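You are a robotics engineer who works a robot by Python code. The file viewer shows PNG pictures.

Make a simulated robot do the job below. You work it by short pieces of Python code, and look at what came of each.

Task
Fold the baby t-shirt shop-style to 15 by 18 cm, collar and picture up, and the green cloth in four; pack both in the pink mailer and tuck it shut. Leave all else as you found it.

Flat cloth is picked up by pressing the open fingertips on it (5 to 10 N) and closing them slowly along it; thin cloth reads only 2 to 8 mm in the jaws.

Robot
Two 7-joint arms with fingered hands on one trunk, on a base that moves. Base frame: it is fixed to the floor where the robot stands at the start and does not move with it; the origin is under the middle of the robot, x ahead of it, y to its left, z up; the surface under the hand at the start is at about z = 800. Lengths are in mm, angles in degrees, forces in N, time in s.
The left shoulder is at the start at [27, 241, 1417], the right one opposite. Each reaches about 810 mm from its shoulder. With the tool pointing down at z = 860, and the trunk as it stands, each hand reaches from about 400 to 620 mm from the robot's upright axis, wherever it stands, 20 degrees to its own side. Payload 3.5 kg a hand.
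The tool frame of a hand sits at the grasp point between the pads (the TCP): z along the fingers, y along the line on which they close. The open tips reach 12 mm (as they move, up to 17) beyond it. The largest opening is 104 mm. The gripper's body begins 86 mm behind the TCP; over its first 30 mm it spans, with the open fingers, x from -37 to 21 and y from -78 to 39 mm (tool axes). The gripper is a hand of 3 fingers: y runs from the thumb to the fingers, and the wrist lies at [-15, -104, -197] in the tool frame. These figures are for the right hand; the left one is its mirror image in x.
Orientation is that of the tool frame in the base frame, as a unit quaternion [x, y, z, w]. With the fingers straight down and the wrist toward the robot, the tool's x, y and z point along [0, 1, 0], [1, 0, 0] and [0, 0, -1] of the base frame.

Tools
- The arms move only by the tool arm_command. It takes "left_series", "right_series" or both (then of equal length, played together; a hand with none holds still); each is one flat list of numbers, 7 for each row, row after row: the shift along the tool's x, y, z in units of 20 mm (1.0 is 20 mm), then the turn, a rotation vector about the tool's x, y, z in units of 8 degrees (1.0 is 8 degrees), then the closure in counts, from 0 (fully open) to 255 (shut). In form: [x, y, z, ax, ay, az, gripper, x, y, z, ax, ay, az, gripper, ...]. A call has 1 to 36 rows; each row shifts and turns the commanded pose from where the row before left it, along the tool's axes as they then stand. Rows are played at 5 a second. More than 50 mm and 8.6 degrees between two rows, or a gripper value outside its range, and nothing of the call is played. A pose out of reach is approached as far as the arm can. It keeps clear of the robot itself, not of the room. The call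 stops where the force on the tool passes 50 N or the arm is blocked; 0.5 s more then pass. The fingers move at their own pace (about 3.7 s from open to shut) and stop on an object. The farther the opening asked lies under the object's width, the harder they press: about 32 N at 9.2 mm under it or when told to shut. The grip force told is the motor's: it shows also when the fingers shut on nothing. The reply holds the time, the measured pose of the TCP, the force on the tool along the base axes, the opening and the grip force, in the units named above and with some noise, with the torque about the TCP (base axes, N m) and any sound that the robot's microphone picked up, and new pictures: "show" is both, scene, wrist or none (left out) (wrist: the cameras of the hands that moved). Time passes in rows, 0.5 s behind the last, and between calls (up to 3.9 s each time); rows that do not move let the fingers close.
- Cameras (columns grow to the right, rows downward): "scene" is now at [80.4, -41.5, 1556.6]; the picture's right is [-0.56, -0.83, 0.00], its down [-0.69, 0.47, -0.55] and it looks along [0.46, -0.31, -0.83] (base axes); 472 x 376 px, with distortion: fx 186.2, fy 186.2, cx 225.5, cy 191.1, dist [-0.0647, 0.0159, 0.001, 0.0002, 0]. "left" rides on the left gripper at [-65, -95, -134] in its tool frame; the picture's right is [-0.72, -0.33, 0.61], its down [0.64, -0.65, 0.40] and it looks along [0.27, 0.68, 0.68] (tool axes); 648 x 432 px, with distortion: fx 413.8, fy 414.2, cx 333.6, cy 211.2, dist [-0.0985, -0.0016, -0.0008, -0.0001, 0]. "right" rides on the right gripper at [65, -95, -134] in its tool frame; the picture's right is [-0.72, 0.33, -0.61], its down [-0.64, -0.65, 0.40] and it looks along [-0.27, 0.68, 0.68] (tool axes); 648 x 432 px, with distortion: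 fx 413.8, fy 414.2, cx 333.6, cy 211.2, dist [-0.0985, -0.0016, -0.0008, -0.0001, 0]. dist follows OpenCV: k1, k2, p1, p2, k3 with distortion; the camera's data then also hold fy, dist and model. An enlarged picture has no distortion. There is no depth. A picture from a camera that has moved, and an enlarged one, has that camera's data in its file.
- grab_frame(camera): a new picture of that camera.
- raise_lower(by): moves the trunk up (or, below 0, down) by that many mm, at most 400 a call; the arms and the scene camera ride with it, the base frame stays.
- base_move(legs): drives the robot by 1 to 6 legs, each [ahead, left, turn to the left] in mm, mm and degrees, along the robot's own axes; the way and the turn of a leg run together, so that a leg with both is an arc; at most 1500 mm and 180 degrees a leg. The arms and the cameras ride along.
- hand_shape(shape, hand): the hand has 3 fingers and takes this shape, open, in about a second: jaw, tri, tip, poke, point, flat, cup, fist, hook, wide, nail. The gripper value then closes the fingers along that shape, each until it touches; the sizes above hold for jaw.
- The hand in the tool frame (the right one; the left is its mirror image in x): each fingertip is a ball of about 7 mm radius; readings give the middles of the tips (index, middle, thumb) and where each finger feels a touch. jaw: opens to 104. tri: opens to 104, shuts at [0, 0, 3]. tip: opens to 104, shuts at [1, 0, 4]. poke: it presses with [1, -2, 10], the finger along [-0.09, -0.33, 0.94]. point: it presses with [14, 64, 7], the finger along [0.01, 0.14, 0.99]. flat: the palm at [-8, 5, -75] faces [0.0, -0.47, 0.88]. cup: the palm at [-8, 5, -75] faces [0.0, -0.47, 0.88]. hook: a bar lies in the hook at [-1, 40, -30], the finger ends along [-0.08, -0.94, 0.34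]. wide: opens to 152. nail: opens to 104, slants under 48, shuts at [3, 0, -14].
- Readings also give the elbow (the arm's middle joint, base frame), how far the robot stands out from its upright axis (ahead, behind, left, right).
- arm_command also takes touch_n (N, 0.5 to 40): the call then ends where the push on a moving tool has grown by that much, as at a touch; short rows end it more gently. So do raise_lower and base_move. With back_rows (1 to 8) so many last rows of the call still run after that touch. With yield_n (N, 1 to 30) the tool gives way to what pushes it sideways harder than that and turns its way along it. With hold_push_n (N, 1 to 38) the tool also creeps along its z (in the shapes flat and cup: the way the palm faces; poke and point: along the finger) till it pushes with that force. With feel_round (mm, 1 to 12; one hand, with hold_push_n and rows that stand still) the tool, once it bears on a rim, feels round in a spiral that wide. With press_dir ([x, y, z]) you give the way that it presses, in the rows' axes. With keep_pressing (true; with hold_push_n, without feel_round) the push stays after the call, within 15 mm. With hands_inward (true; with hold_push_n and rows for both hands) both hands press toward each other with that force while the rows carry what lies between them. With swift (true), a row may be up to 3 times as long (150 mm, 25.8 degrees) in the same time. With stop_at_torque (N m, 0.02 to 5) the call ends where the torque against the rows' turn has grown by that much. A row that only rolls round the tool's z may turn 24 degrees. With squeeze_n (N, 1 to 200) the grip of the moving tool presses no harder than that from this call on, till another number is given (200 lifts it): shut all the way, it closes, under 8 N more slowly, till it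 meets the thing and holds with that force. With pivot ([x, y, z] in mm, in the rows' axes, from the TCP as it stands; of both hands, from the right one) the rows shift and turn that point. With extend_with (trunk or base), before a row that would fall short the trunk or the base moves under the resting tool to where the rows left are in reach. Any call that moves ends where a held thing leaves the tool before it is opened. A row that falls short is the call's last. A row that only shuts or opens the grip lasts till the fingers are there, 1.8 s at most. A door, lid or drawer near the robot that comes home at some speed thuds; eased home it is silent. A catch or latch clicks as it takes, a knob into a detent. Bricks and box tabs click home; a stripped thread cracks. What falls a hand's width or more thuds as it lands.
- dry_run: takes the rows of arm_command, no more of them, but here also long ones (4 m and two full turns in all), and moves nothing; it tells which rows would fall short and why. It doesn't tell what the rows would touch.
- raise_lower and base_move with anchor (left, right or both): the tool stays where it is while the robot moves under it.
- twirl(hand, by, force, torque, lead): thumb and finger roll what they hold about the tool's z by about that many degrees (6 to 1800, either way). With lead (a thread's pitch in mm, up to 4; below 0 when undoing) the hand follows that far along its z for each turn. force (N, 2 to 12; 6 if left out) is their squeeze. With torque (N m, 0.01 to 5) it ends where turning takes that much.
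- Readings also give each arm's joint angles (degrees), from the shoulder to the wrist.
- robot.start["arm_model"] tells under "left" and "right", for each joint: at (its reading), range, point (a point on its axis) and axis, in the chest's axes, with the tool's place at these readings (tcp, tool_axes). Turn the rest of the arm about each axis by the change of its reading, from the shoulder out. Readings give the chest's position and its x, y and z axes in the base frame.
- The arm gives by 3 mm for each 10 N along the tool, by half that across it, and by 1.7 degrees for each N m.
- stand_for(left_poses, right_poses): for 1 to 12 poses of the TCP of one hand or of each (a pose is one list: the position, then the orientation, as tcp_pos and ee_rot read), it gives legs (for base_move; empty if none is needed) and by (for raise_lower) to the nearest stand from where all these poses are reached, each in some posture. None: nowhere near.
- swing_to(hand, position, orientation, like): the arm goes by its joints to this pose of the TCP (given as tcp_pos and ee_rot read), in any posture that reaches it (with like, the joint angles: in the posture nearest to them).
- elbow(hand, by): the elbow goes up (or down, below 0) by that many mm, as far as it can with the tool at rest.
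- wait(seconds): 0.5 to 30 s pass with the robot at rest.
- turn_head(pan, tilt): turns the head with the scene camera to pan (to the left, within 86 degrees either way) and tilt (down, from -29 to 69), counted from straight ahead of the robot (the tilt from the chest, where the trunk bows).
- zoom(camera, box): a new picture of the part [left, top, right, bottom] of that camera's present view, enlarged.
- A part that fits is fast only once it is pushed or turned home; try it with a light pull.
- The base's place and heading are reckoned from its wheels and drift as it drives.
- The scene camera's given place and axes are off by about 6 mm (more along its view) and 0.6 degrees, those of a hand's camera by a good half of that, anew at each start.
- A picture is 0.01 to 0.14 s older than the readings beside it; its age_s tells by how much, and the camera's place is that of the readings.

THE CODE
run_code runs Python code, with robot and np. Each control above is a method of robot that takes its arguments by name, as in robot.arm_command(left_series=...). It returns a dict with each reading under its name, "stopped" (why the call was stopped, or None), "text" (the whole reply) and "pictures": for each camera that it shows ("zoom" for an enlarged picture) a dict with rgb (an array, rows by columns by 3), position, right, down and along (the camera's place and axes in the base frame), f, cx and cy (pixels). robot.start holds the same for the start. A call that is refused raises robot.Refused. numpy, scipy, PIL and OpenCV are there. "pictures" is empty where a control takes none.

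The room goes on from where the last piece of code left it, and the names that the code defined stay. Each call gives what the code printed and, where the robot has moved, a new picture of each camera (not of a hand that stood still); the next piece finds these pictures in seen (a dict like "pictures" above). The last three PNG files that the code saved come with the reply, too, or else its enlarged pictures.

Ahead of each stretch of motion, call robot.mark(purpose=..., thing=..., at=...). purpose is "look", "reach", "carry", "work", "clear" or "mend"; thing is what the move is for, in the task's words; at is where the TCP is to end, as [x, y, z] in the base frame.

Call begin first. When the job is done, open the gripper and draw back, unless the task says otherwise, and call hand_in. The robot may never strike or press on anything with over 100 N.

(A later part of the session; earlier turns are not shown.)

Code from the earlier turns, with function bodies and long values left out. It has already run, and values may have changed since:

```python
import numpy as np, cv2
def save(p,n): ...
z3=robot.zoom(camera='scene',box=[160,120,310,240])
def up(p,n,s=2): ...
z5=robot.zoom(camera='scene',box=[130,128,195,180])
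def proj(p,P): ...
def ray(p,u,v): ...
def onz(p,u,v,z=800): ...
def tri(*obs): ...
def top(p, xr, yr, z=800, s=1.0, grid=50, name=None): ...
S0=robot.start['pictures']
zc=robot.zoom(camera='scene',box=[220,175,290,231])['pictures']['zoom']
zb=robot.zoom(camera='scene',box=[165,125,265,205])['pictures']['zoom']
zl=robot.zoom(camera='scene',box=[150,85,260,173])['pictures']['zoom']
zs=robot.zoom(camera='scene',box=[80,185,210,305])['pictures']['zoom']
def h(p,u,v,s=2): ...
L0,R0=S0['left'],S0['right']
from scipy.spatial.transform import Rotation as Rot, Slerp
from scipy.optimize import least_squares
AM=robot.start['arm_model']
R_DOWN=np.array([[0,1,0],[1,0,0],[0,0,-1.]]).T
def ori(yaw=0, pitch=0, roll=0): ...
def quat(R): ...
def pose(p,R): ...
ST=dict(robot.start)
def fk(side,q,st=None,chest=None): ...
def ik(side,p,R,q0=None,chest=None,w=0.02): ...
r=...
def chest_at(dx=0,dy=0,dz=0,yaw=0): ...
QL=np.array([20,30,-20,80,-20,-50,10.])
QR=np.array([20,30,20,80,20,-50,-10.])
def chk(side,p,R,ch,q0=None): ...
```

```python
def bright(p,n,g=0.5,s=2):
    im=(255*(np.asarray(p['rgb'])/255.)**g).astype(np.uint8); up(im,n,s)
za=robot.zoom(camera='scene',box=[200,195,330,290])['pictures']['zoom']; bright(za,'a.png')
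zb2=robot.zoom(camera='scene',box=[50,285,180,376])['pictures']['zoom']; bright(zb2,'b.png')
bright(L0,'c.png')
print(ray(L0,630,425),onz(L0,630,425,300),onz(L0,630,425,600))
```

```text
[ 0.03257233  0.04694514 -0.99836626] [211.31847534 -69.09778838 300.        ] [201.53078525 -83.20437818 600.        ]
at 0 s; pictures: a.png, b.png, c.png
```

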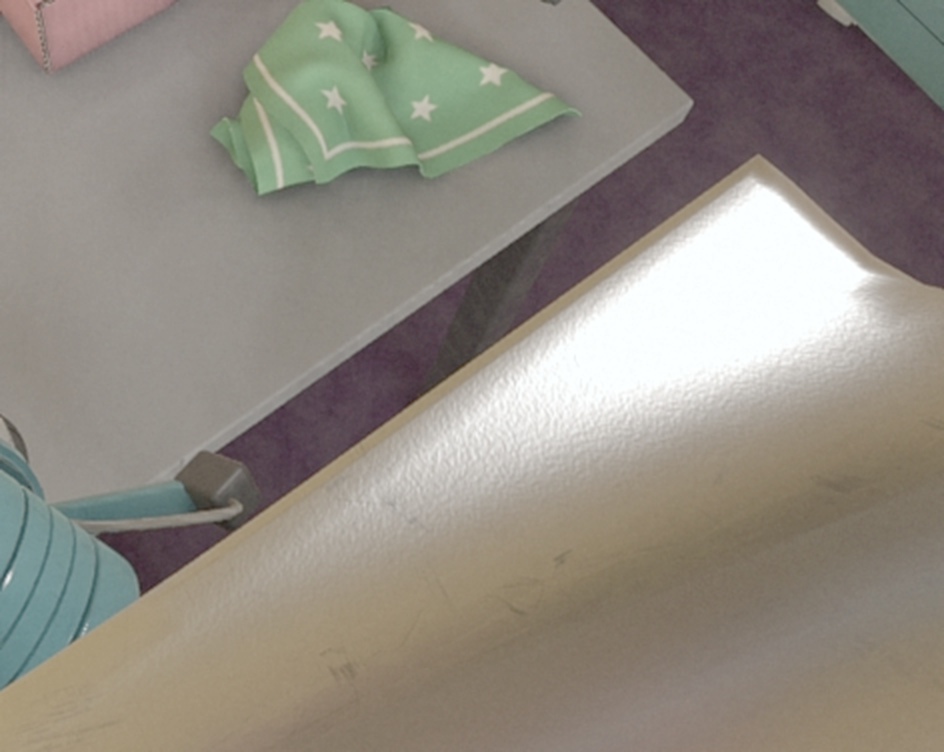

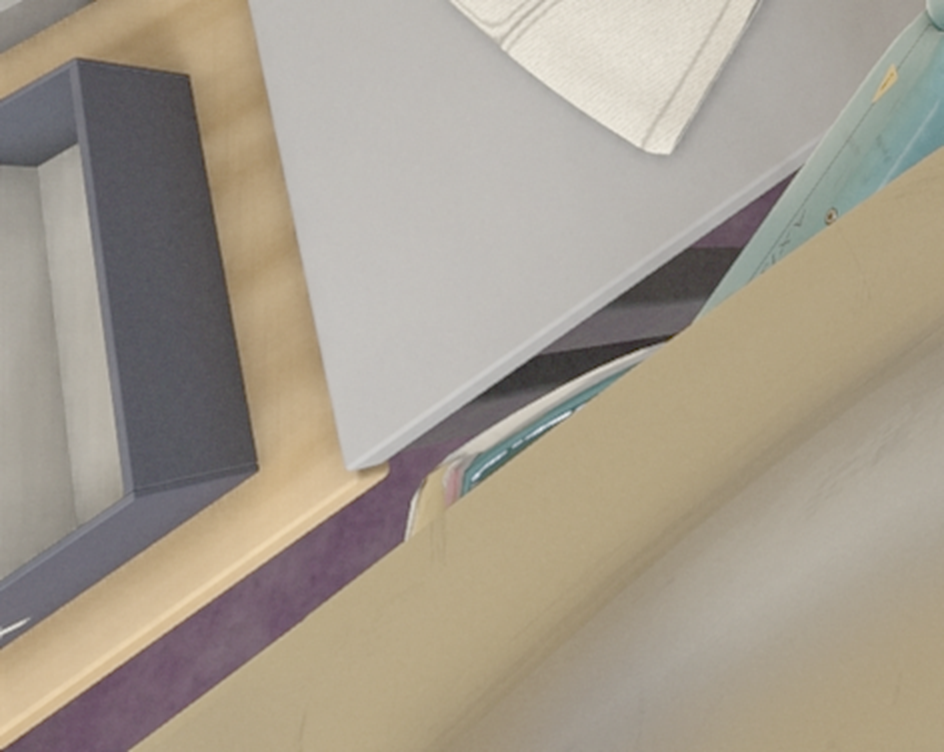

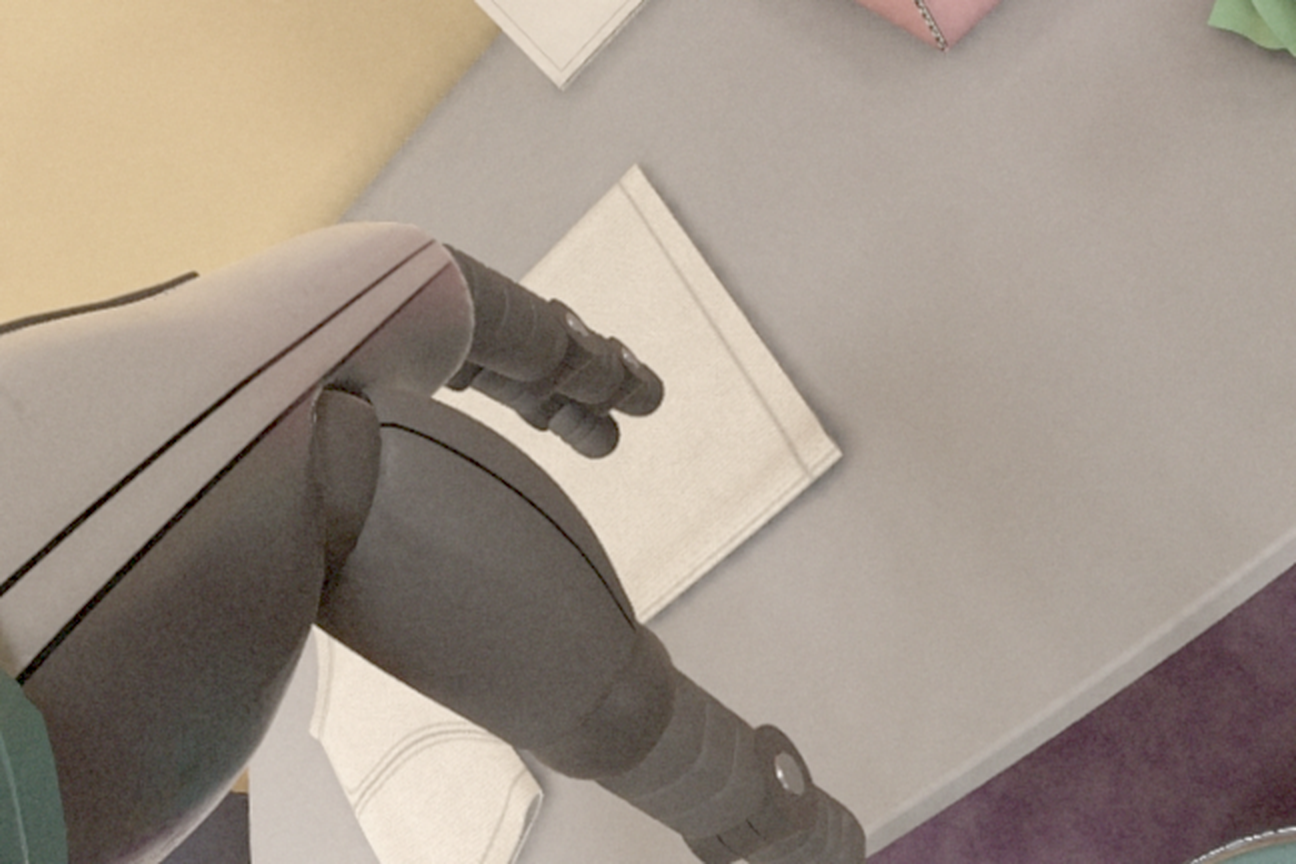

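```python
print('room corner',onz(z3['pictures']['zoom'],378,108,0))
LOG=[]
CMD={}
def upd(r,show=True):
    global ST
    for k,v in r.items():
        if k not in('pictures','text'): ST[k]=v
    LOG.append({k:v for k,v in r.items() if k!='pictures'})
    if show: brief(r)
    return r
def cur(side): return np.array(ST[side+'_tcp_pos'],float),Rot.from_quat(ST[side+'_ee_rot']).as_matrix()
def ypr(R):
    # inverse of ori
    M=R@np.eye(3); 
    A=Rot.from_matrix(R@R_DOWN.T).as_euler('ZYX',degrees=True)
    return np.array([A[0],-A[1],A[2]]).round(1)
def brief(r):
    print('t',r.get('time_s'),'stopped:',r.get('stopped'))
    for s in('left','right'):
        if s+'_tcp_pos' in r:
            print(' ',s,r[s+'_tcp_pos'],'ypr',ypr(Rot.from_quat(r[s+'_ee_rot']).as_matrix()).tolist(),'F',r[s+'_wrist_force'],'w',r[s+'_gripper_width'],'gf',r[s+'_finger_force'],'q',np.round(r[s+'_joint angles']).astype(int).tolist(),'elb',r[s+'_elbow'])
    known=('time_s','left_','right_','trunk travel','robot x','stands out','chest ','head pan')
    for l in r['text'].split('\n'):
        if not l.startswith(known) or 'touch' in l or 'feel' in l: print('  >',l)
def cnt(w): return float(np.clip(255*(1-w/104.),0,255))
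GRIP={'left':0.,'right':0.}
def rows(side,wps,start=None):
    p,R=start if start is not None else cur(side); out=[]
    for (p2,R2,g) in wps:
        d=R.T@(np.array(p2,float)-p); rv=Rot.from_matrix(R.T@R2).as_rotvec(degrees=True)
        out+=list(d/20)+list(rv/8)+[float(np.clip(g,0,255))]
        p,R=np.array(p2,float),R2
    return [float(round(v,4)) for v in out]
def path(side,keys,n=None,step=35,dang=7,start=None,g0=None,ease=True,smooth=True):
    # keys: list of (p,R,g); smooth curve through the keys
    from scipy.interpolate import PchipInterpolator, interp1d
    p0,R0=start if start is not None else cur(side)
    P=np.array([p0]+[np.array(k[0],float) for k in keys]); Rs=Rot.from_matrix([R0]+[k[1] for k in keys]); G=[GRIP[side] if g0 is None else g0]+[k[2] for k in keys]
    seg=[max(np.linalg.norm(P[i+1]-P[i])/step,np.degrees((Rs[i].inv()*Rs[i+1]).magnitude())/dang,1e-3) for i in range(len(keys))]
    T=np.r_[0,np.cumsum(seg)]
    if n is None: n=int(np.ceil(T[-1]*(1.25 if ease else 1)))
    n=max(n,1)
    s=np.arange(1,n+1)/n
    if ease: s=0.6*s+0.4*(0.5-0.5*np.cos(np.pi*s))
    t=np.clip(s*T[-1],0,T[-1])
    f=PchipInterpolator(T,P) if (smooth and len(keys)>1) else interp1d(T,P,axis=0)
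    sl=Slerp(T,Rs)
    return [(f(x),sl(x).as_matrix(),float(np.interp(x,T,G))) for x in t]
def both(kl,kr,**kw):
    n=kw.pop('n',None) or max(len(path('left',kl,**kw)),len(path('right',kr,**kw)))
    return path('left',kl,n=n,**kw),path('right',kr,n=n,**kw)
def go(left=None,right=None,dry=False,sl=None,sr=None,quiet=False,**kw):
    a={}
    if left is not None: a['left_series']=rows('left',left,sl)
    if right is not None: a['right_series']=rows('right',right,sr)
    if dry:
        r=robot.dry_run(**a); print(r['text']); return r
    r=robot.arm_command(**a,**kw)
    for s,w in(('left',left),('right',right)):
        if w is not None: GRIP[s]=w[-1][2]; CMD[s]=(np.array(w[-1][0],float),w[-1][1])
    return upd(r,not quiet)
robot.mark(purpose='reach',thing='baby t-shirt, near side',at=[295,185,890])
r=upd(robot.base_move(legs=[[30,60,0]]))
print(r['robot x, y, heading'])
wl,wr=both([([300,182,890],ori(-10),cnt(45))],[([365,-48,890],ori(5),cnt(45))])
print(len(wl)); go(wl,wr,dry=True)
```

```text
room corner [ 1006.85482348 -1456.96346432     0.        ]
t 1.5 stopped: None
  left [310.1, 16.4, 936.0] ypr [0.0, -0.2, 0.0] F [-0.1, -0.6, 0.3] w 103.6 gf 0.1 q [8, 4, -68, 100, -27, -85, 68] elb [102.0, 291.0, 1118.0]
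  right [412.9, -391.3, 938.5] ypr [-0.1, 0.0, -0.2] F [-0.1, -0.1, -0.1] w 103.6 gf 0.0 q [-10, 34, 11, 94, 40, -52, -9] elb [36.0, -355.0, 1169.0]
[28.3, 55.1, -0.1]
13
every row is in reach
left fingertips at the last pose, as now bent (base frame): [[356.0, 167.0, 887.0], [360.0, 183.0, 886.0], [242.0, 193.0, 888.0]]
right fingertips at the last pose, as now bent (base frame): [[423.0, -37.0, 887.0], [425.0, -53.0, 886.0], [307.0, -53.0, 888.0]]
at 2 s; pictures: scene, right, left
```

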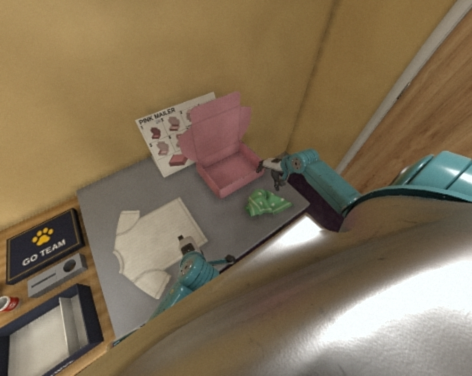

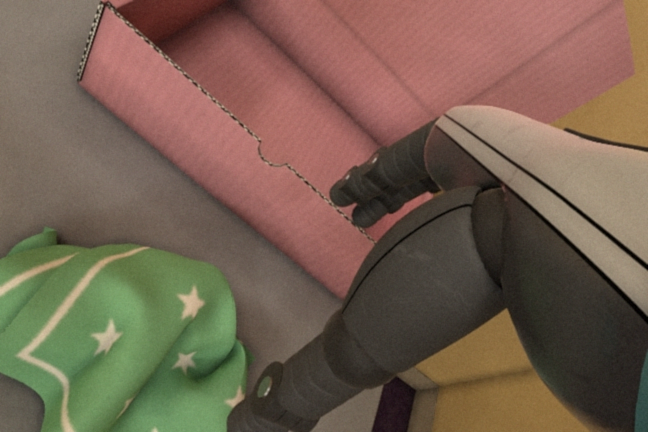

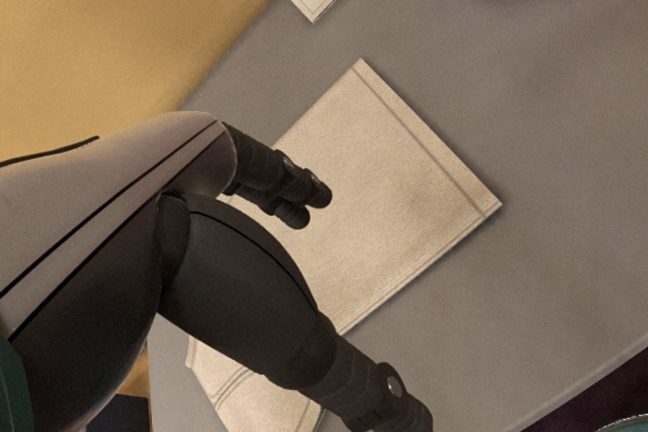

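```python
S1=dict(seen)
r=go(wl,wr)
r=upd(robot.raise_lower(by=-210,anchor='both'))
print(r['chest position'],r['chest axes'],r['left_fingertips'],r['right_fingertips'],r['trunk travel left (down, up)'])
r=upd(robot.turn_head(pan=-5,tilt=55),False)
```

```text
t 4.6 stopped: None
  left [300.6, 183.0, 889.9] ypr [-9.8, 0.1, -0.2] F [-0.1, -0.7, 0.1] w 62.8 gf 0.0 q [3, 37, -64, 113, -17, -62, 67] elb [80.0, 458.0, 1161.0]
  right [365.6, -47.4, 890.1] ypr [4.9, -0.2, 0.0] F [0.1, -0.1, -0.1] w 63.8 gf 2.8 q [-8, 12, -34, 103, -16, -58, 37] elb [35.0, -231.0, 1119.0]
  > left joints allow a turn about the tool's z of: [80.0, -80.0]
  > right joints allow a turn about the tool's z of: [20.0, -240.0]
t 7.2 stopped: None
  left [300.2, 182.9, 889.9] ypr [-9.9, 0.1, -0.1] F [0.3, -0.4, 0.4] w 45.1 gf 0.1 q [7, 41, -61, 139, -10, -84, 60] elb [103.0, 476.0, 1050.0]
  right [365.3, -47.4, 890.9] ypr [4.9, -0.2, 0.1] F [-0.1, -0.1, -0.3] w 44.5 gf 0.1 q [-5, 12, -34, 129, -13, -83, 30] elb [52.0, -230.0, 996.0]
  > left hand out of reach, approached as far as the arm can: row 1
[54.2, 58.3, 1295.9] [[0.9978, -0.0023, -0.0668], [0.0023, 1.0, 0.0], [0.0668, -0.0001, 0.9978]] [[-6.1, 31.2, 4.5], [11.0, 29.8, 4.3], [-0.5, -30.5, 2.4]] [[6.0, 29.9, 4.1], [-11.4, 29.2, 3.7], [-0.2, -29.6, 3.3]] [-388.0, 366.0]
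at 9 s; pictures: scene, right, left
```

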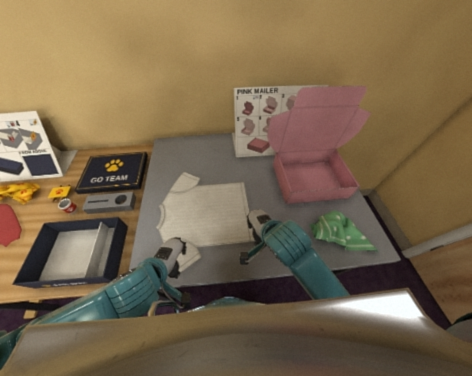

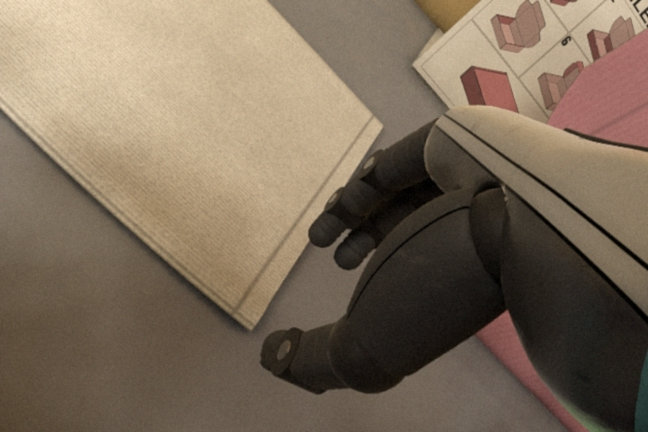

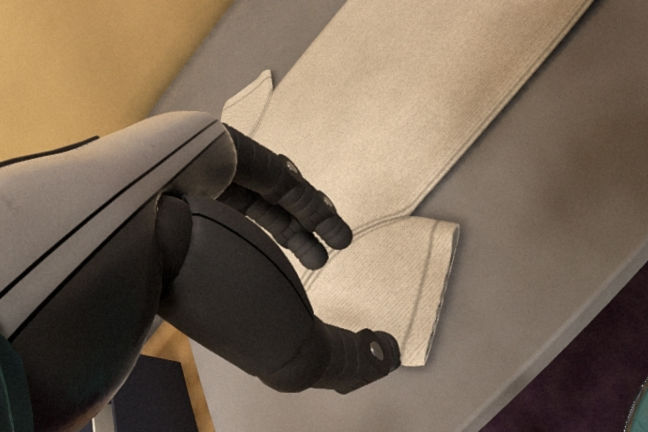

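```python
S2=dict(seen)
up(S2['left'],'a.png'); up(S2['right'],'b.png')
zs2=robot.zoom(camera='scene',box=[150,140,370,280])['pictures']['zoom']; up(zs2,'c.png',2.5)
print({a:(v if a!='rgb' else v.shape) for a,v in S2['scene'].items()})
```

```text
{'position': array([ 146.5,   51.5, 1435.8]), 'right': array([-0.0887, -0.9961,  0.    ]), 'down': array([-0.815 ,  0.0726, -0.5749]), 'along': array([ 0.5726, -0.051 , -0.8182]), 'f': 186.2, 'cx': 225.5, 'cy': 191.1, 'fy': 186.2, 'dist': array([-0.0647,  0.0159,  0.001 ,  0.0002,  0.    ]), 'model': 'radial', 'age_s': 0.077, 'rgb': (376, 472, 3)}
at 9 s; pictures: a.png, b.png, c.png
```

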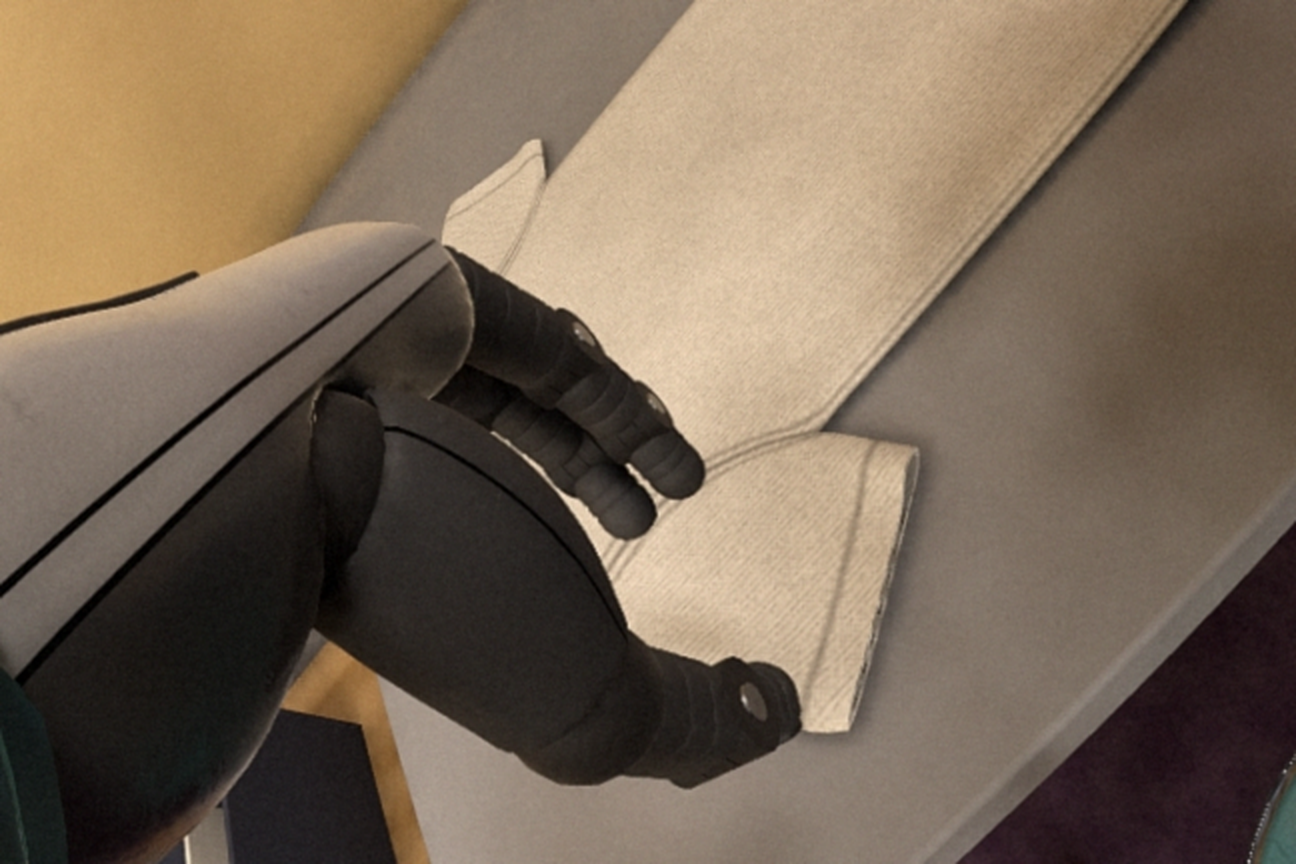

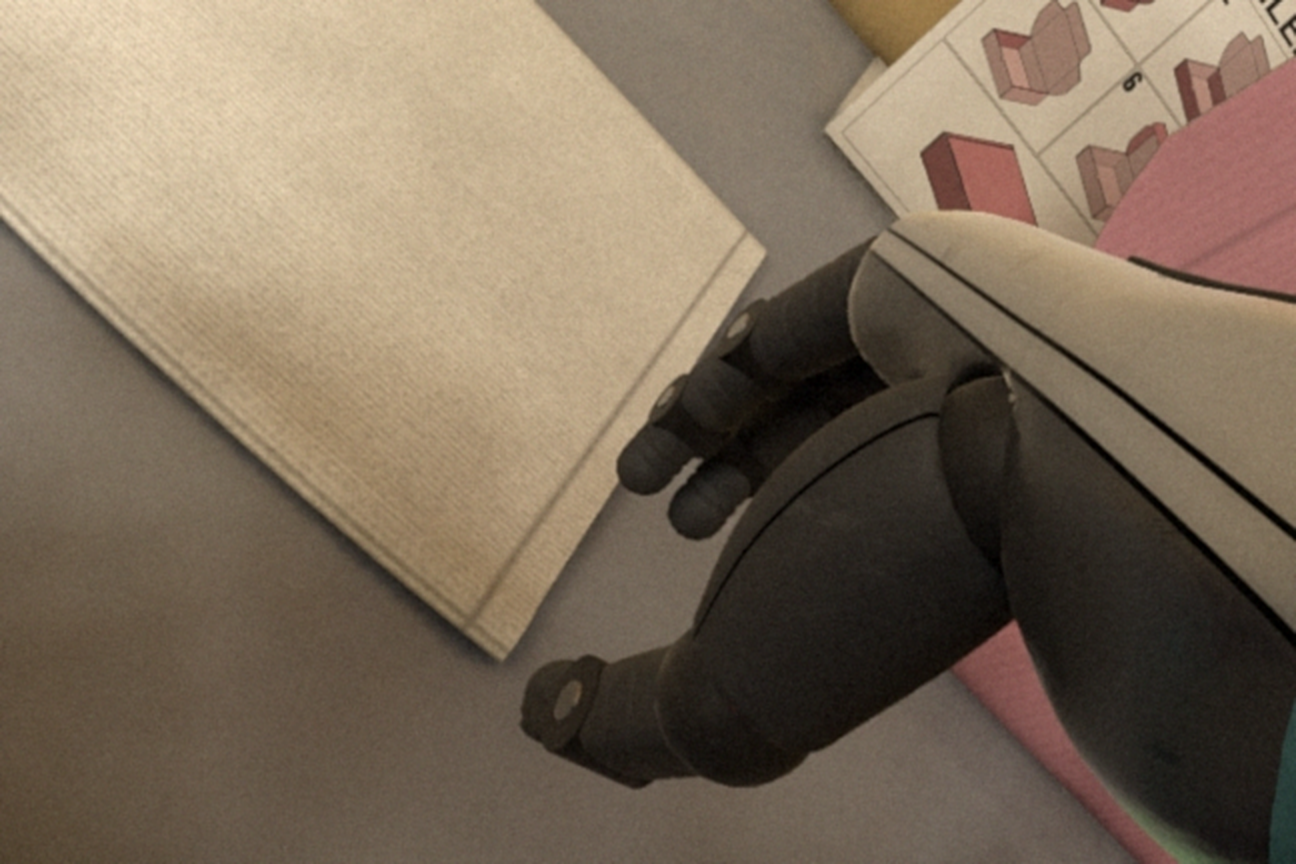

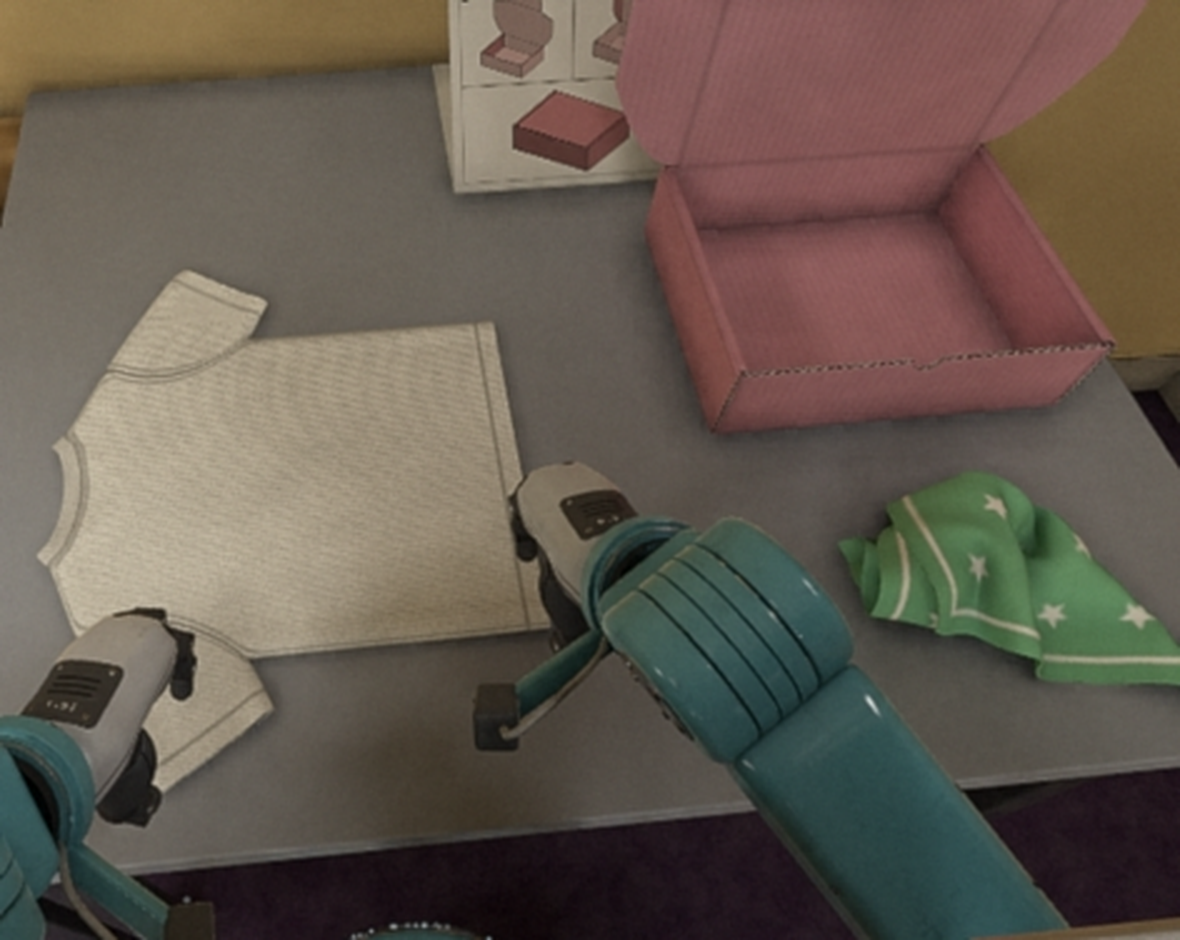

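```python
L1,R1,L2,R2=S1['left'],S1['right'],S2['left'],S2['right']
Z5=z5['pictures']['zoom']
CAL={'scene':np.zeros(6),'left':np.zeros(6),'right':np.zeros(6)}
def cal(p,cam,x=None,ep=None):
    x=CAL[cam] if x is None else x
    Rm=np.array([p['right'],p['down'],p['along']]).T
    U,_,Vt=np.linalg.svd(Rm); Rm=U@Vt
    R2_=Rm@Rot.from_rotvec(x[3:],degrees=True).as_matrix(); pos=np.array(p['position'])+Rm@x[:3]
    if ep is not None:
        Rz=Rot.from_euler('z',ep[2],degrees=True).as_matrix(); R2_=Rz@R2_; pos=Rz@pos+[ep[0],ep[1],0]
    q=dict(p); q.update(position=pos,right=R2_[:,0],down=R2_[:,1],along=R2_[:,2]); return q
# (pic,cam,epoch,scale)
PI=dict(zs=(zs,'scene',0,2),zb=(zb,'scene',0,2),zc=(zc,'scene',0,2),z5=(Z5,'scene',0,2),zl=(zl,'scene',0,2),L0=(L0,'left',0,2),R0=(R0,'right',0,2),L1=(L1,'left',1,1),R1=(R1,'right',1,1),L2=(L2,'left',1,2),R2=(R2,'right',1,2),zs2=(zs2,'scene',1,2.5))
OB=dict(hemfar=dict(zs=(620,82),L0=(636,164),R2=(766,252),zs2=(494,322),L1=(361,58)),
hemnear=dict(L0=(842,454),R2=(502,660),L1=(502,205)),
slvnear_lo=dict(zs=(540,566),L0=(542,793),L2=(919,449),zs2=(273,709)),
pitnear=dict(zs=(499,531),L2=(822,431),zs2=(250,658)),
slvfar_lo=dict(zs=(370,163),L2=(541,139),zs2=(268,302)),
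pitfar=dict(zs=(367,210),L2=(547,180),zs2=(250,339)),
sheet=dict(z5=(330,728),L0=(562,90),R2=(825,130),zs2=(455,193),L1=(314,23)),
FLb=dict(zb=(396,715),L0=(946,52),R0=(103,38),zs2=(715,432),R1=(80,80)),
FRb=dict(zb=(818,477),R0=(626,479),zs2=(1052,406)),
FLt=dict(zb=(383,625),zs2=(743,372),R1=(103,3)),
notchL=dict(zb=(598,511),R0=(431,122),R1=(260,141),zs2=(912,362)),
notchR=dict(zb=(634,489),R0=(484,171),R1=(288,164),zs2=(941,361)),
BRh=dict(zb=(596,157),R0=(828,152),zs2=(981,144)),
BRi=dict(zb=(589,261),R0=(734,229),zs2=(937,211)),
star1=dict(zc=(350,268),R0=(277,407),zs2=(996,505),R1=(192,302)),
star2=dict(zc=(360,398),R0=(103,456),zs2=(977,566),R1=(106,339)),
star4=dict(zc=(529,415),R0=(203,688),zs2=(1052,615)),
star5=dict(zc=(660,352),R0=(341,805),zs2=(1136,615)),
colnear=dict(zs=(217,553),L0=(311,735),zs2=(37,556)),
ctip=dict(zc=(124,462),L0=(1208,24),zs2=(838,541)))
def tipsw(side,st,tips):
    p=np.array(st[side+'_tcp_pos']);R=Rot.from_quat(st[side+'_ee_rot']).as_matrix(); return [p+R@np.array(t) for t in tips]
KN=[]
for pic,st,side,tips,px in [('L2',ST,'left',[[-6,30.2,4.3],[11,29.8,4.1]],[(676,471),(628,511)]),('R2',ST,'right',[[6,29.9,4.2],[-11.2,29.5,3.9]],[(644,466),(697,511)]),
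   ('L0',robot.start,'left',[[-6,58.3,2.6],[11,59,3.6]],[(638,391),(594,434)]),('R0',robot.start,'right',[[6,58.3,2.6],[-11,59,3.6]],[(685,387),(731,429)])]:
    for P,uv in zip(tipsw(side,st,tips),px): KN.append((pic,P,uv))
names=list(OB)
X0=np.array([tri(*[h(PI[k][0],*uv,PI[k][3]) for k,uv in OB[n].items()])[0] for n in names])
def resid(x):
    c={'scene':x[:6],'left':x[6:12],'right':x[12:18]}; ep=x[18:21]; X=x[21:].reshape(-1,3); out=[]
    P={k:cal(v[0],v[1],c[v[1]],ep if v[2]==0 else None) for k,v in PI.items()}
    for n,Xi in zip(names,X):
        for k,uv in OB[n].items():
            s=PI[k][3]; out+=list((proj(P[k],Xi)-((np.array(uv)+.5)/s-.5))/(1.0 if PI[k][1]!='scene' else max(0.6,P[k]['f']/800)))
    for k,Xi,uv in KN:
        s=PI[k][3]; out+=list((proj(cal(PI[k][0],PI[k][1],c[PI[k][1]]),Xi)-((np.array(uv)+.5)/s-.5))/1.6)
    out+=list(c['scene']/[5,5,8,.5,.5,.5])+list(c['left']/[3,3,4,.35,.35,.35])+list(c['right']/[3,3,4,.35,.35,.35])+list(ep/[2,2,.2])
    return np.array(out)
sol=least_squares(resid,np.r_[np.zeros(21),X0.ravel()],loss='soft_l1')
x=sol.x; print(x[:21].round(2)); print(np.sqrt(np.mean(sol.fun**2)),np.abs(sol.fun).max())
for n,X in zip(names,x[21:].reshape(-1,3)): print(n,X.round(1))
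CAL.update(scene=x[:6].copy(),left=x[6:12].copy(),right=x[12:18].copy()); EP0=x[18:21].copy()
print(sol.fun[-37:].round(1))
```

```text
[-4.95 -0.09 -4.81  0.54 -0.55  0.18 -0.88  1.14 -3.53  0.16  0.05  0.09
  3.27  2.72 -0.44  0.03  0.22  0.43  0.47  0.17 -0.12]
0.6590702228592615 3.983789991456078
hemfar [639.9 -58.9 802.9]
hemnear [374.5 -59.7 803.5]
slvnear_lo [335.  128.7 805.5]
pitnear [371.4 144.6 800.9]
slvfar_lo [678.  130.2 806. ]
pitfar [641.8 145.5 803.2]
sheet [797.8 -45.8 802.1]
FLb [ 518.8 -213.7  799.7]
FRb [ 521.  -491.1  796.8]
FLt [ 516.  -213.8  881.7]
notchL [ 517.9 -339.   879.3]
notchR [ 520.2 -362.7  877.3]
BRh [ 729.3 -482.5  883.2]
BRi [ 730.4 -480.3  802.6]
star1 [ 413.8 -366.4  851.6]
star2 [ 375.7 -341.9  841.4]
star4 [ 351.3 -400.8  806. ]
star5 [ 343.7 -452.5  811.4]
colnear [459.2 297.1 801.7]
ctip [ 416.9 -275.2  805.1]
[ 0.4 -0.8 -0.3  0.6  0.2  0.   0.  -0.  -0.2  0.3  0.1 -0.2  0.4  0.2
 -0.1  0.1 -1.  -0.  -0.6  1.1 -1.1  0.4 -0.3  0.4 -0.9  0.5  0.1  0.2
  1.1  0.9 -0.1  0.1  0.6  1.2  0.2  0.1 -0.6]
at 9 s; pictures: none, as the robot has not moved
```

```python
zsC=cal(zs,'scene',ep=EP0)
_=top(zsC,(260,750),(-100,340),z=803,s=2,grid=25,name='a.png')
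for n,(u,v) in dict(hemfar=(620,82),pitfar=(367,210),slvfar_lo=(370,163),slvfar_hi=(260,167),shfar=(213,316),neckfar=(196,401),colfar=(182,428),colnear=(217,553),necknear=(238,557),shnear=(306,617),slvnear_hi=(453,713),slvnear_lo=(540,566),pitnear=(499,531),colmid=(222,490)).items():
    print(n,onz(*h(zsC,u,v),z=803).round(1))
print(onz(*h(cal(L2,'left'),849,731),z=804))
_=top(cal(L2,'left'),(260,450),(80,260),z=804,s=4,grid=25,name='b.png')
```

```text
hemfar [639.6 -58.6 803. ]
pitfar [642.2 145.3 803. ]
slvfar_lo [680.7 131.3 803. ]
slvfar_hi [725.4 202.7 803. ]
shfar [621.7 261.3 803. ]
neckfar [565.7 285.3 803. ]
colfar [552.1 297.2 803. ]
colnear [458.2 296.3 803. ]
necknear [448.3 285.9 803. ]
shnear [389.7 259.6 803. ]
slvnear_hi [289.7 202.  803. ]
slvnear_lo [336.  129.8 803. ]
pitnear [370.1 143.8 803. ]
colmid [495.8 284.5 803. ]
[289.04574915 200.68755275 804.        ]
at 9 s; pictures: a.png, b.png
```

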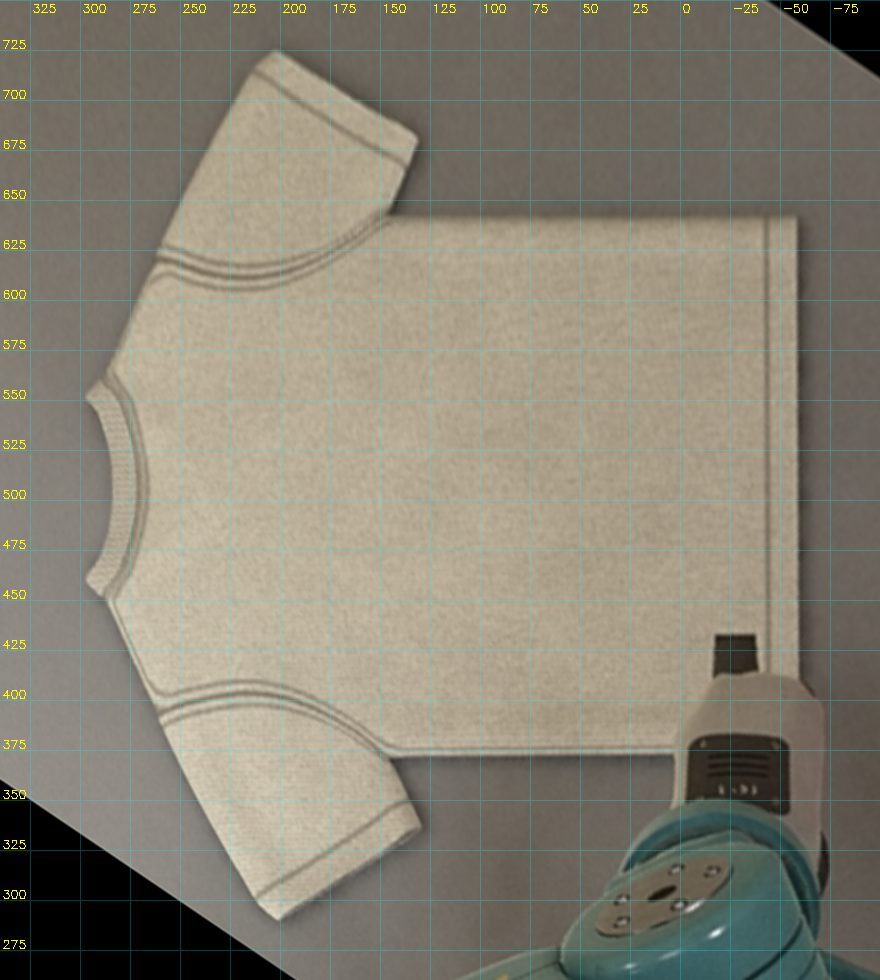

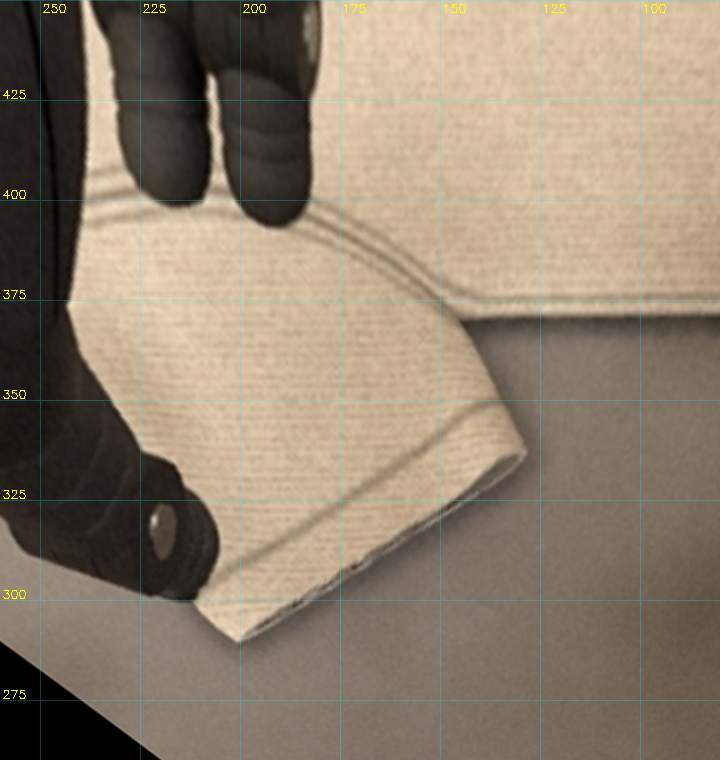

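```python
robot.mark(purpose='reach',thing='baby t-shirt, near cuff and hem corner',at=[311,193,814])
wl,wr=both([([311,193,820],ori(-5),cnt(31))],[([391,-40,820],ori(0),cnt(31))],step=20)
go(wl,wr,dry=True)
r=go(wl,wr)
def still(side,n,g=None,base=None):
    p,R=base if base is not None else cur(side); return [(p,R,GRIP[side] if g is None else g)]*n
r=go(still('left',6),still('right',6),hold_push_n=6)
print(r['text'])
```

```text
every row is in reach
left fingertips at the last pose, as now bent (base frame): [[340.0, 184.0, 816.0], [342.0, 201.0, 816.0], [280.0, 196.0, 817.0]]
right fingertips at the last pose, as now bent (base frame): [[421.0, -34.0, 816.0], [420.0, -51.0, 816.0], [361.0, -40.0, 817.0]]
t 10.0 stopped: None
  left [311.2, 192.7, 819.6] ypr [-5.2, -0.0, 0.0] F [0.3, -0.6, 0.4] w 28.3 gf 0.1 q [4, 39, -60, 125, -15, -73, 66] elb [89.0, 469.0, 1043.0]
  right [391.1, -39.7, 820.2] ypr [0.2, -0.1, -0.2] F [-0.3, -0.2, 0.1] w 28.3 gf 0.0 q [-1, 13, -38, 112, -17, -72, 42] elb [72.0, -232.0, 994.0]
  > left joints allow a turn about the tool's z of: [300.0, -80.0]
  > right joints allow a turn about the tool's z of: [30.0, -250.0]
t 11.5 stopped: None
  left [311.5, 193.2, 812.8] ypr [-5.1, 0.3, 0.0] F [0.1, 0.1, 4.4] w 30.8 gf 0.1 q [3, 39, -60, 124, -16, -72, 67] elb [88.0, 468.0, 1042.0]
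  right [392.2, -39.7, 812.3] ypr [0.2, 0.5, -0.2] F [-0.4, -0.8, 6.4] w 31.2 gf 0.1 q [-1, 13, -38, 111, -18, -70, 42] elb [70.0, -231.0, 994.0]
  > left joints allow a turn about the tool's z of: [300.0, -80.0]
  > right joints allow a turn about the tool's z of: [20.0, -250.0]
time_s: 11.5
left_tcp_pos: [311.5, 193.2, 812.8]
left_ee_rot: [0.738, 0.675, 0.002, 0.002]
left_wrist_force: [0.1, 0.1, 4.4]
left_mean force: [0.18, -0.32, 2.43]
left_torque: [0.08, -0.09, 0.07]
left_gripper_width: 30.8
left_finger_force: 0.1
left_shape: jaw
left_fingertips: [[-5.8, 22.2, 4.4], [10.5, 21.9, 3.1], [0.0, -22.7, 3.2]]
left_joint angles: [3.4, 38.7, -60.5, 124.0, -16.3, -72.0, 66.8]
left_elbow: [88.0, 468.0, 1042.0]
right_tcp_pos: [392.2, -39.7, 812.3]
right_ee_rot: [0.706, 0.708, 0.002, 0.004]
right_wrist_force: [-0.4, -0.8, 6.4]
right_mean force: [-0.36, -0.21, 2.88]
right_torque: [0.0, -0.13, -0.01]
right_gripper_width: 31.2
right_finger_force: 0.1
right_shape: jaw
right_fingertips: [[6.2, 21.7, 4.4], [-11.3, 21.5, 3.5], [-0.2, -23.0, 2.9]]
right_joint angles: [-1.2, 12.7, -37.8, 110.7, -17.7, -70.2, 42.2]
right_elbow: [70.0, -231.0, 994.0]
left joints allow a turn about the tool's z of: [300.0, -80.0]
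right joints allow a turn about the tool's z of: [20.0, -250.0]
trunk travel left (down, up): [-388.0, 366.0]
robot x, y, heading: [28.5, 55.3, -0.1]
stands out: [420.0, 240.0, 480.0, 360.0]
chest position: [54.0, 58.3, 1294.5]
chest axes: [[0.9977, -0.0023, -0.0671], [0.0023, 1.0, 0.0], [0.0671, -0.0001, 0.9977]]
head pan, tilt: [-5.0, 54.9]
at 12 s; pictures: scene, right, left
```

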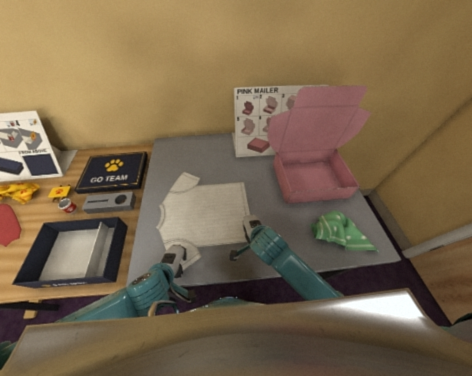

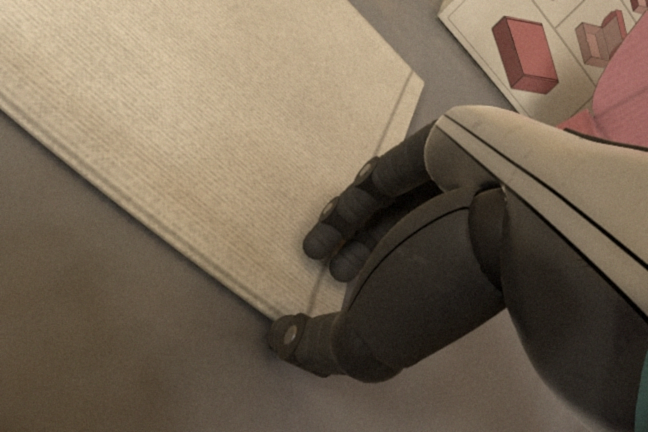

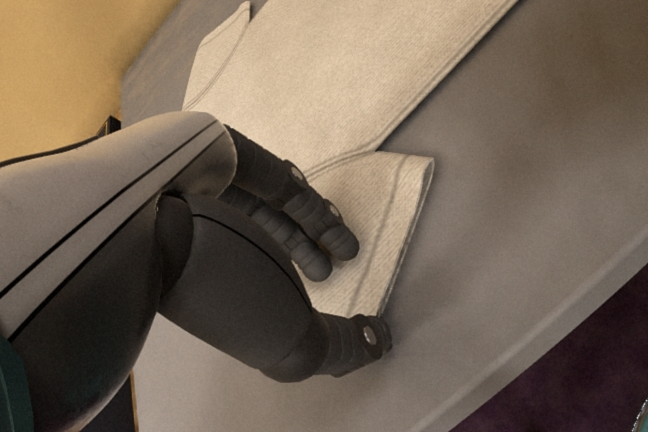

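```python
def pinch_rows(side,w0,shift,lead=2,tail=3,dw=4):
    p,R=cur(side); ws=list(np.arange(w0-dw,13,-dw)); out=[(p,R,cnt(w0))]*lead
    tot=w0-5.
    d=R[:,1].copy(); d[2]=0; d/=np.linalg.norm(d)
    for w in ws: out.append((p+d*shift*(w0-w)/tot,R,cnt(w)))
    out.append((p+d*shift*(w0-9)/tot,R,255)); out+= [(p+d*shift,R,255)]*tail
    return out
robot.mark(purpose='work',thing='baby t-shirt, pinch near side',at=[322,192,812])
r=go(pinch_rows('left',31,10),pinch_rows('right',31,10),hold_push_n=7)
print(r['left_fingertips'],r['right_fingertips'])
a=robot.zoom(camera='right',box=[210,190,430,400])['pictures']['zoom']; save(a,'a.png')
a=robot.zoom(camera='left',box=[230,190,450,400])['pictures']['zoom']; save(a,'b.png')
```

```text
t 14.1 stopped: None
  left [320.4, 191.2, 812.0] ypr [-5.3, 0.3, -0.3] F [-0.2, -0.8, 7.2] w 5.5 gf 31.9 q [5, 38, -60, 123, -15, -71, 66] elb [93.0, 465.0, 1041.0]
  right [401.7, -39.1, 810.9] ypr [0.2, 0.4, -0.1] F [-0.5, -0.5, 9.2] w 4.8 gf 31.7 q [0, 12, -37, 109, -17, -70, 42] elb [78.0, -229.0, 994.0]
  > left joints allow a turn about the tool's z of: [300.0, -80.0]
  > right joints allow a turn about the tool's z of: [20.0, -240.0]
[[-7.2, 9.9, 3.4], [11.5, 7.8, 1.9], [-0.9, -1.5, -1.2]] [[5.9, 3.5, 2.0], [-12.1, 8.9, 2.0], [-1.0, 3.0, -2.1]]
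at 14 s; pictures: scene, right, left, a.png, b.png
```

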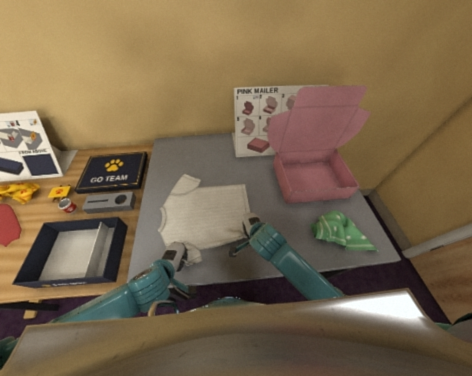

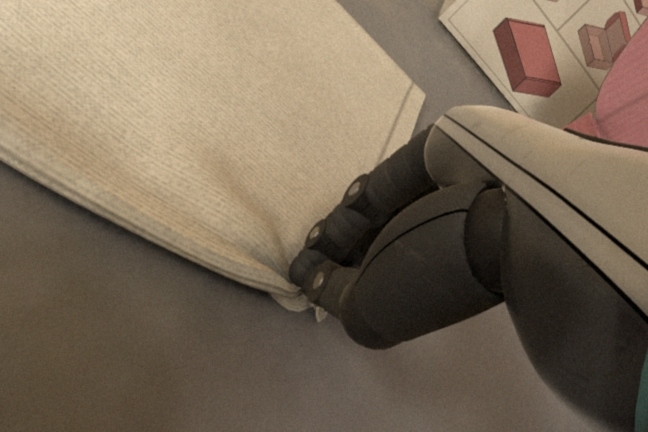

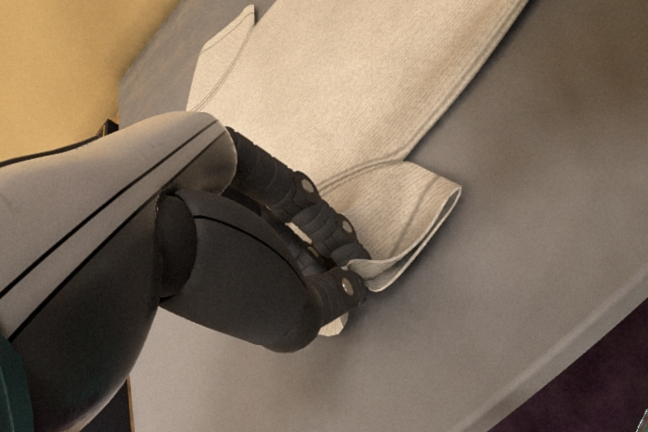

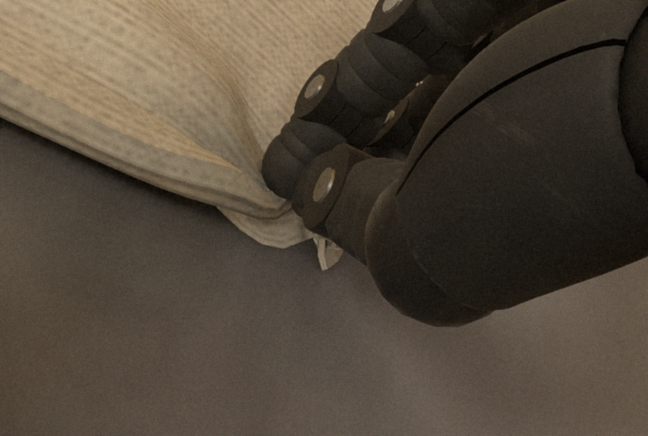

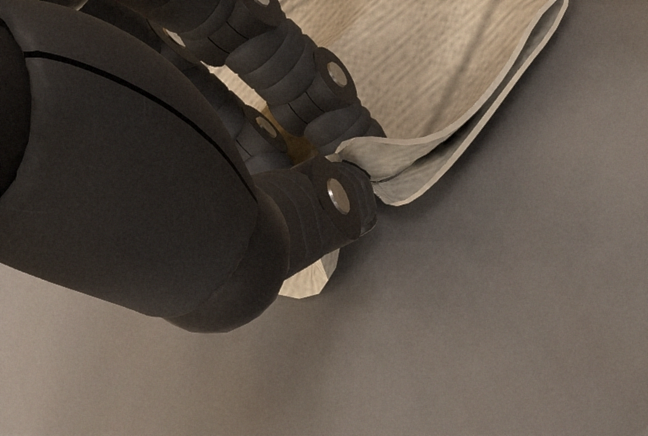

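```python
def zoom_at(cam,c,half,z=800):
    # zoom of camera 'cam' round world point c
    p=robot.grab_frame(camera=cam)['pictures'][cam]; pc=cal(p,cam)
    pts=np.array([[c[0]+a*half[0],c[1]+b*half[1],z] for a in(-1,0,1) for b in(-1,0,1)])
    uv=proj(pc,pts); H,W=p['rgb'].shape[:2]
    box=[max(0,uv[:,0].min()-2),max(0,uv[:,1].min()-2),min(W,uv[:,0].max()+2),min(H,uv[:,1].max()+2)]
    return cal(robot.zoom(camera=cam,box=[int(b) for b in box])['pictures']['zoom'],cam)
def topview(xr,yr,z=804,s=2,name='a.png',cam='scene',grid=25):
    p=zoom_at(cam,((xr[0]+xr[1])/2,(yr[0]+yr[1])/2),((xr[1]-xr[0])/2,(yr[1]-yr[0])/2),z)
    top(p,xr,yr,z=z,s=s,grid=grid,name=name); return p
_=topview((260,750),(-100,340))
_=top(cal(seen['right'],'right'),(330,680),(-100,200),z=803,s=2.5,grid=25,name='b.png')
```

```text
at 19 s; pictures: a.png, b.png
```

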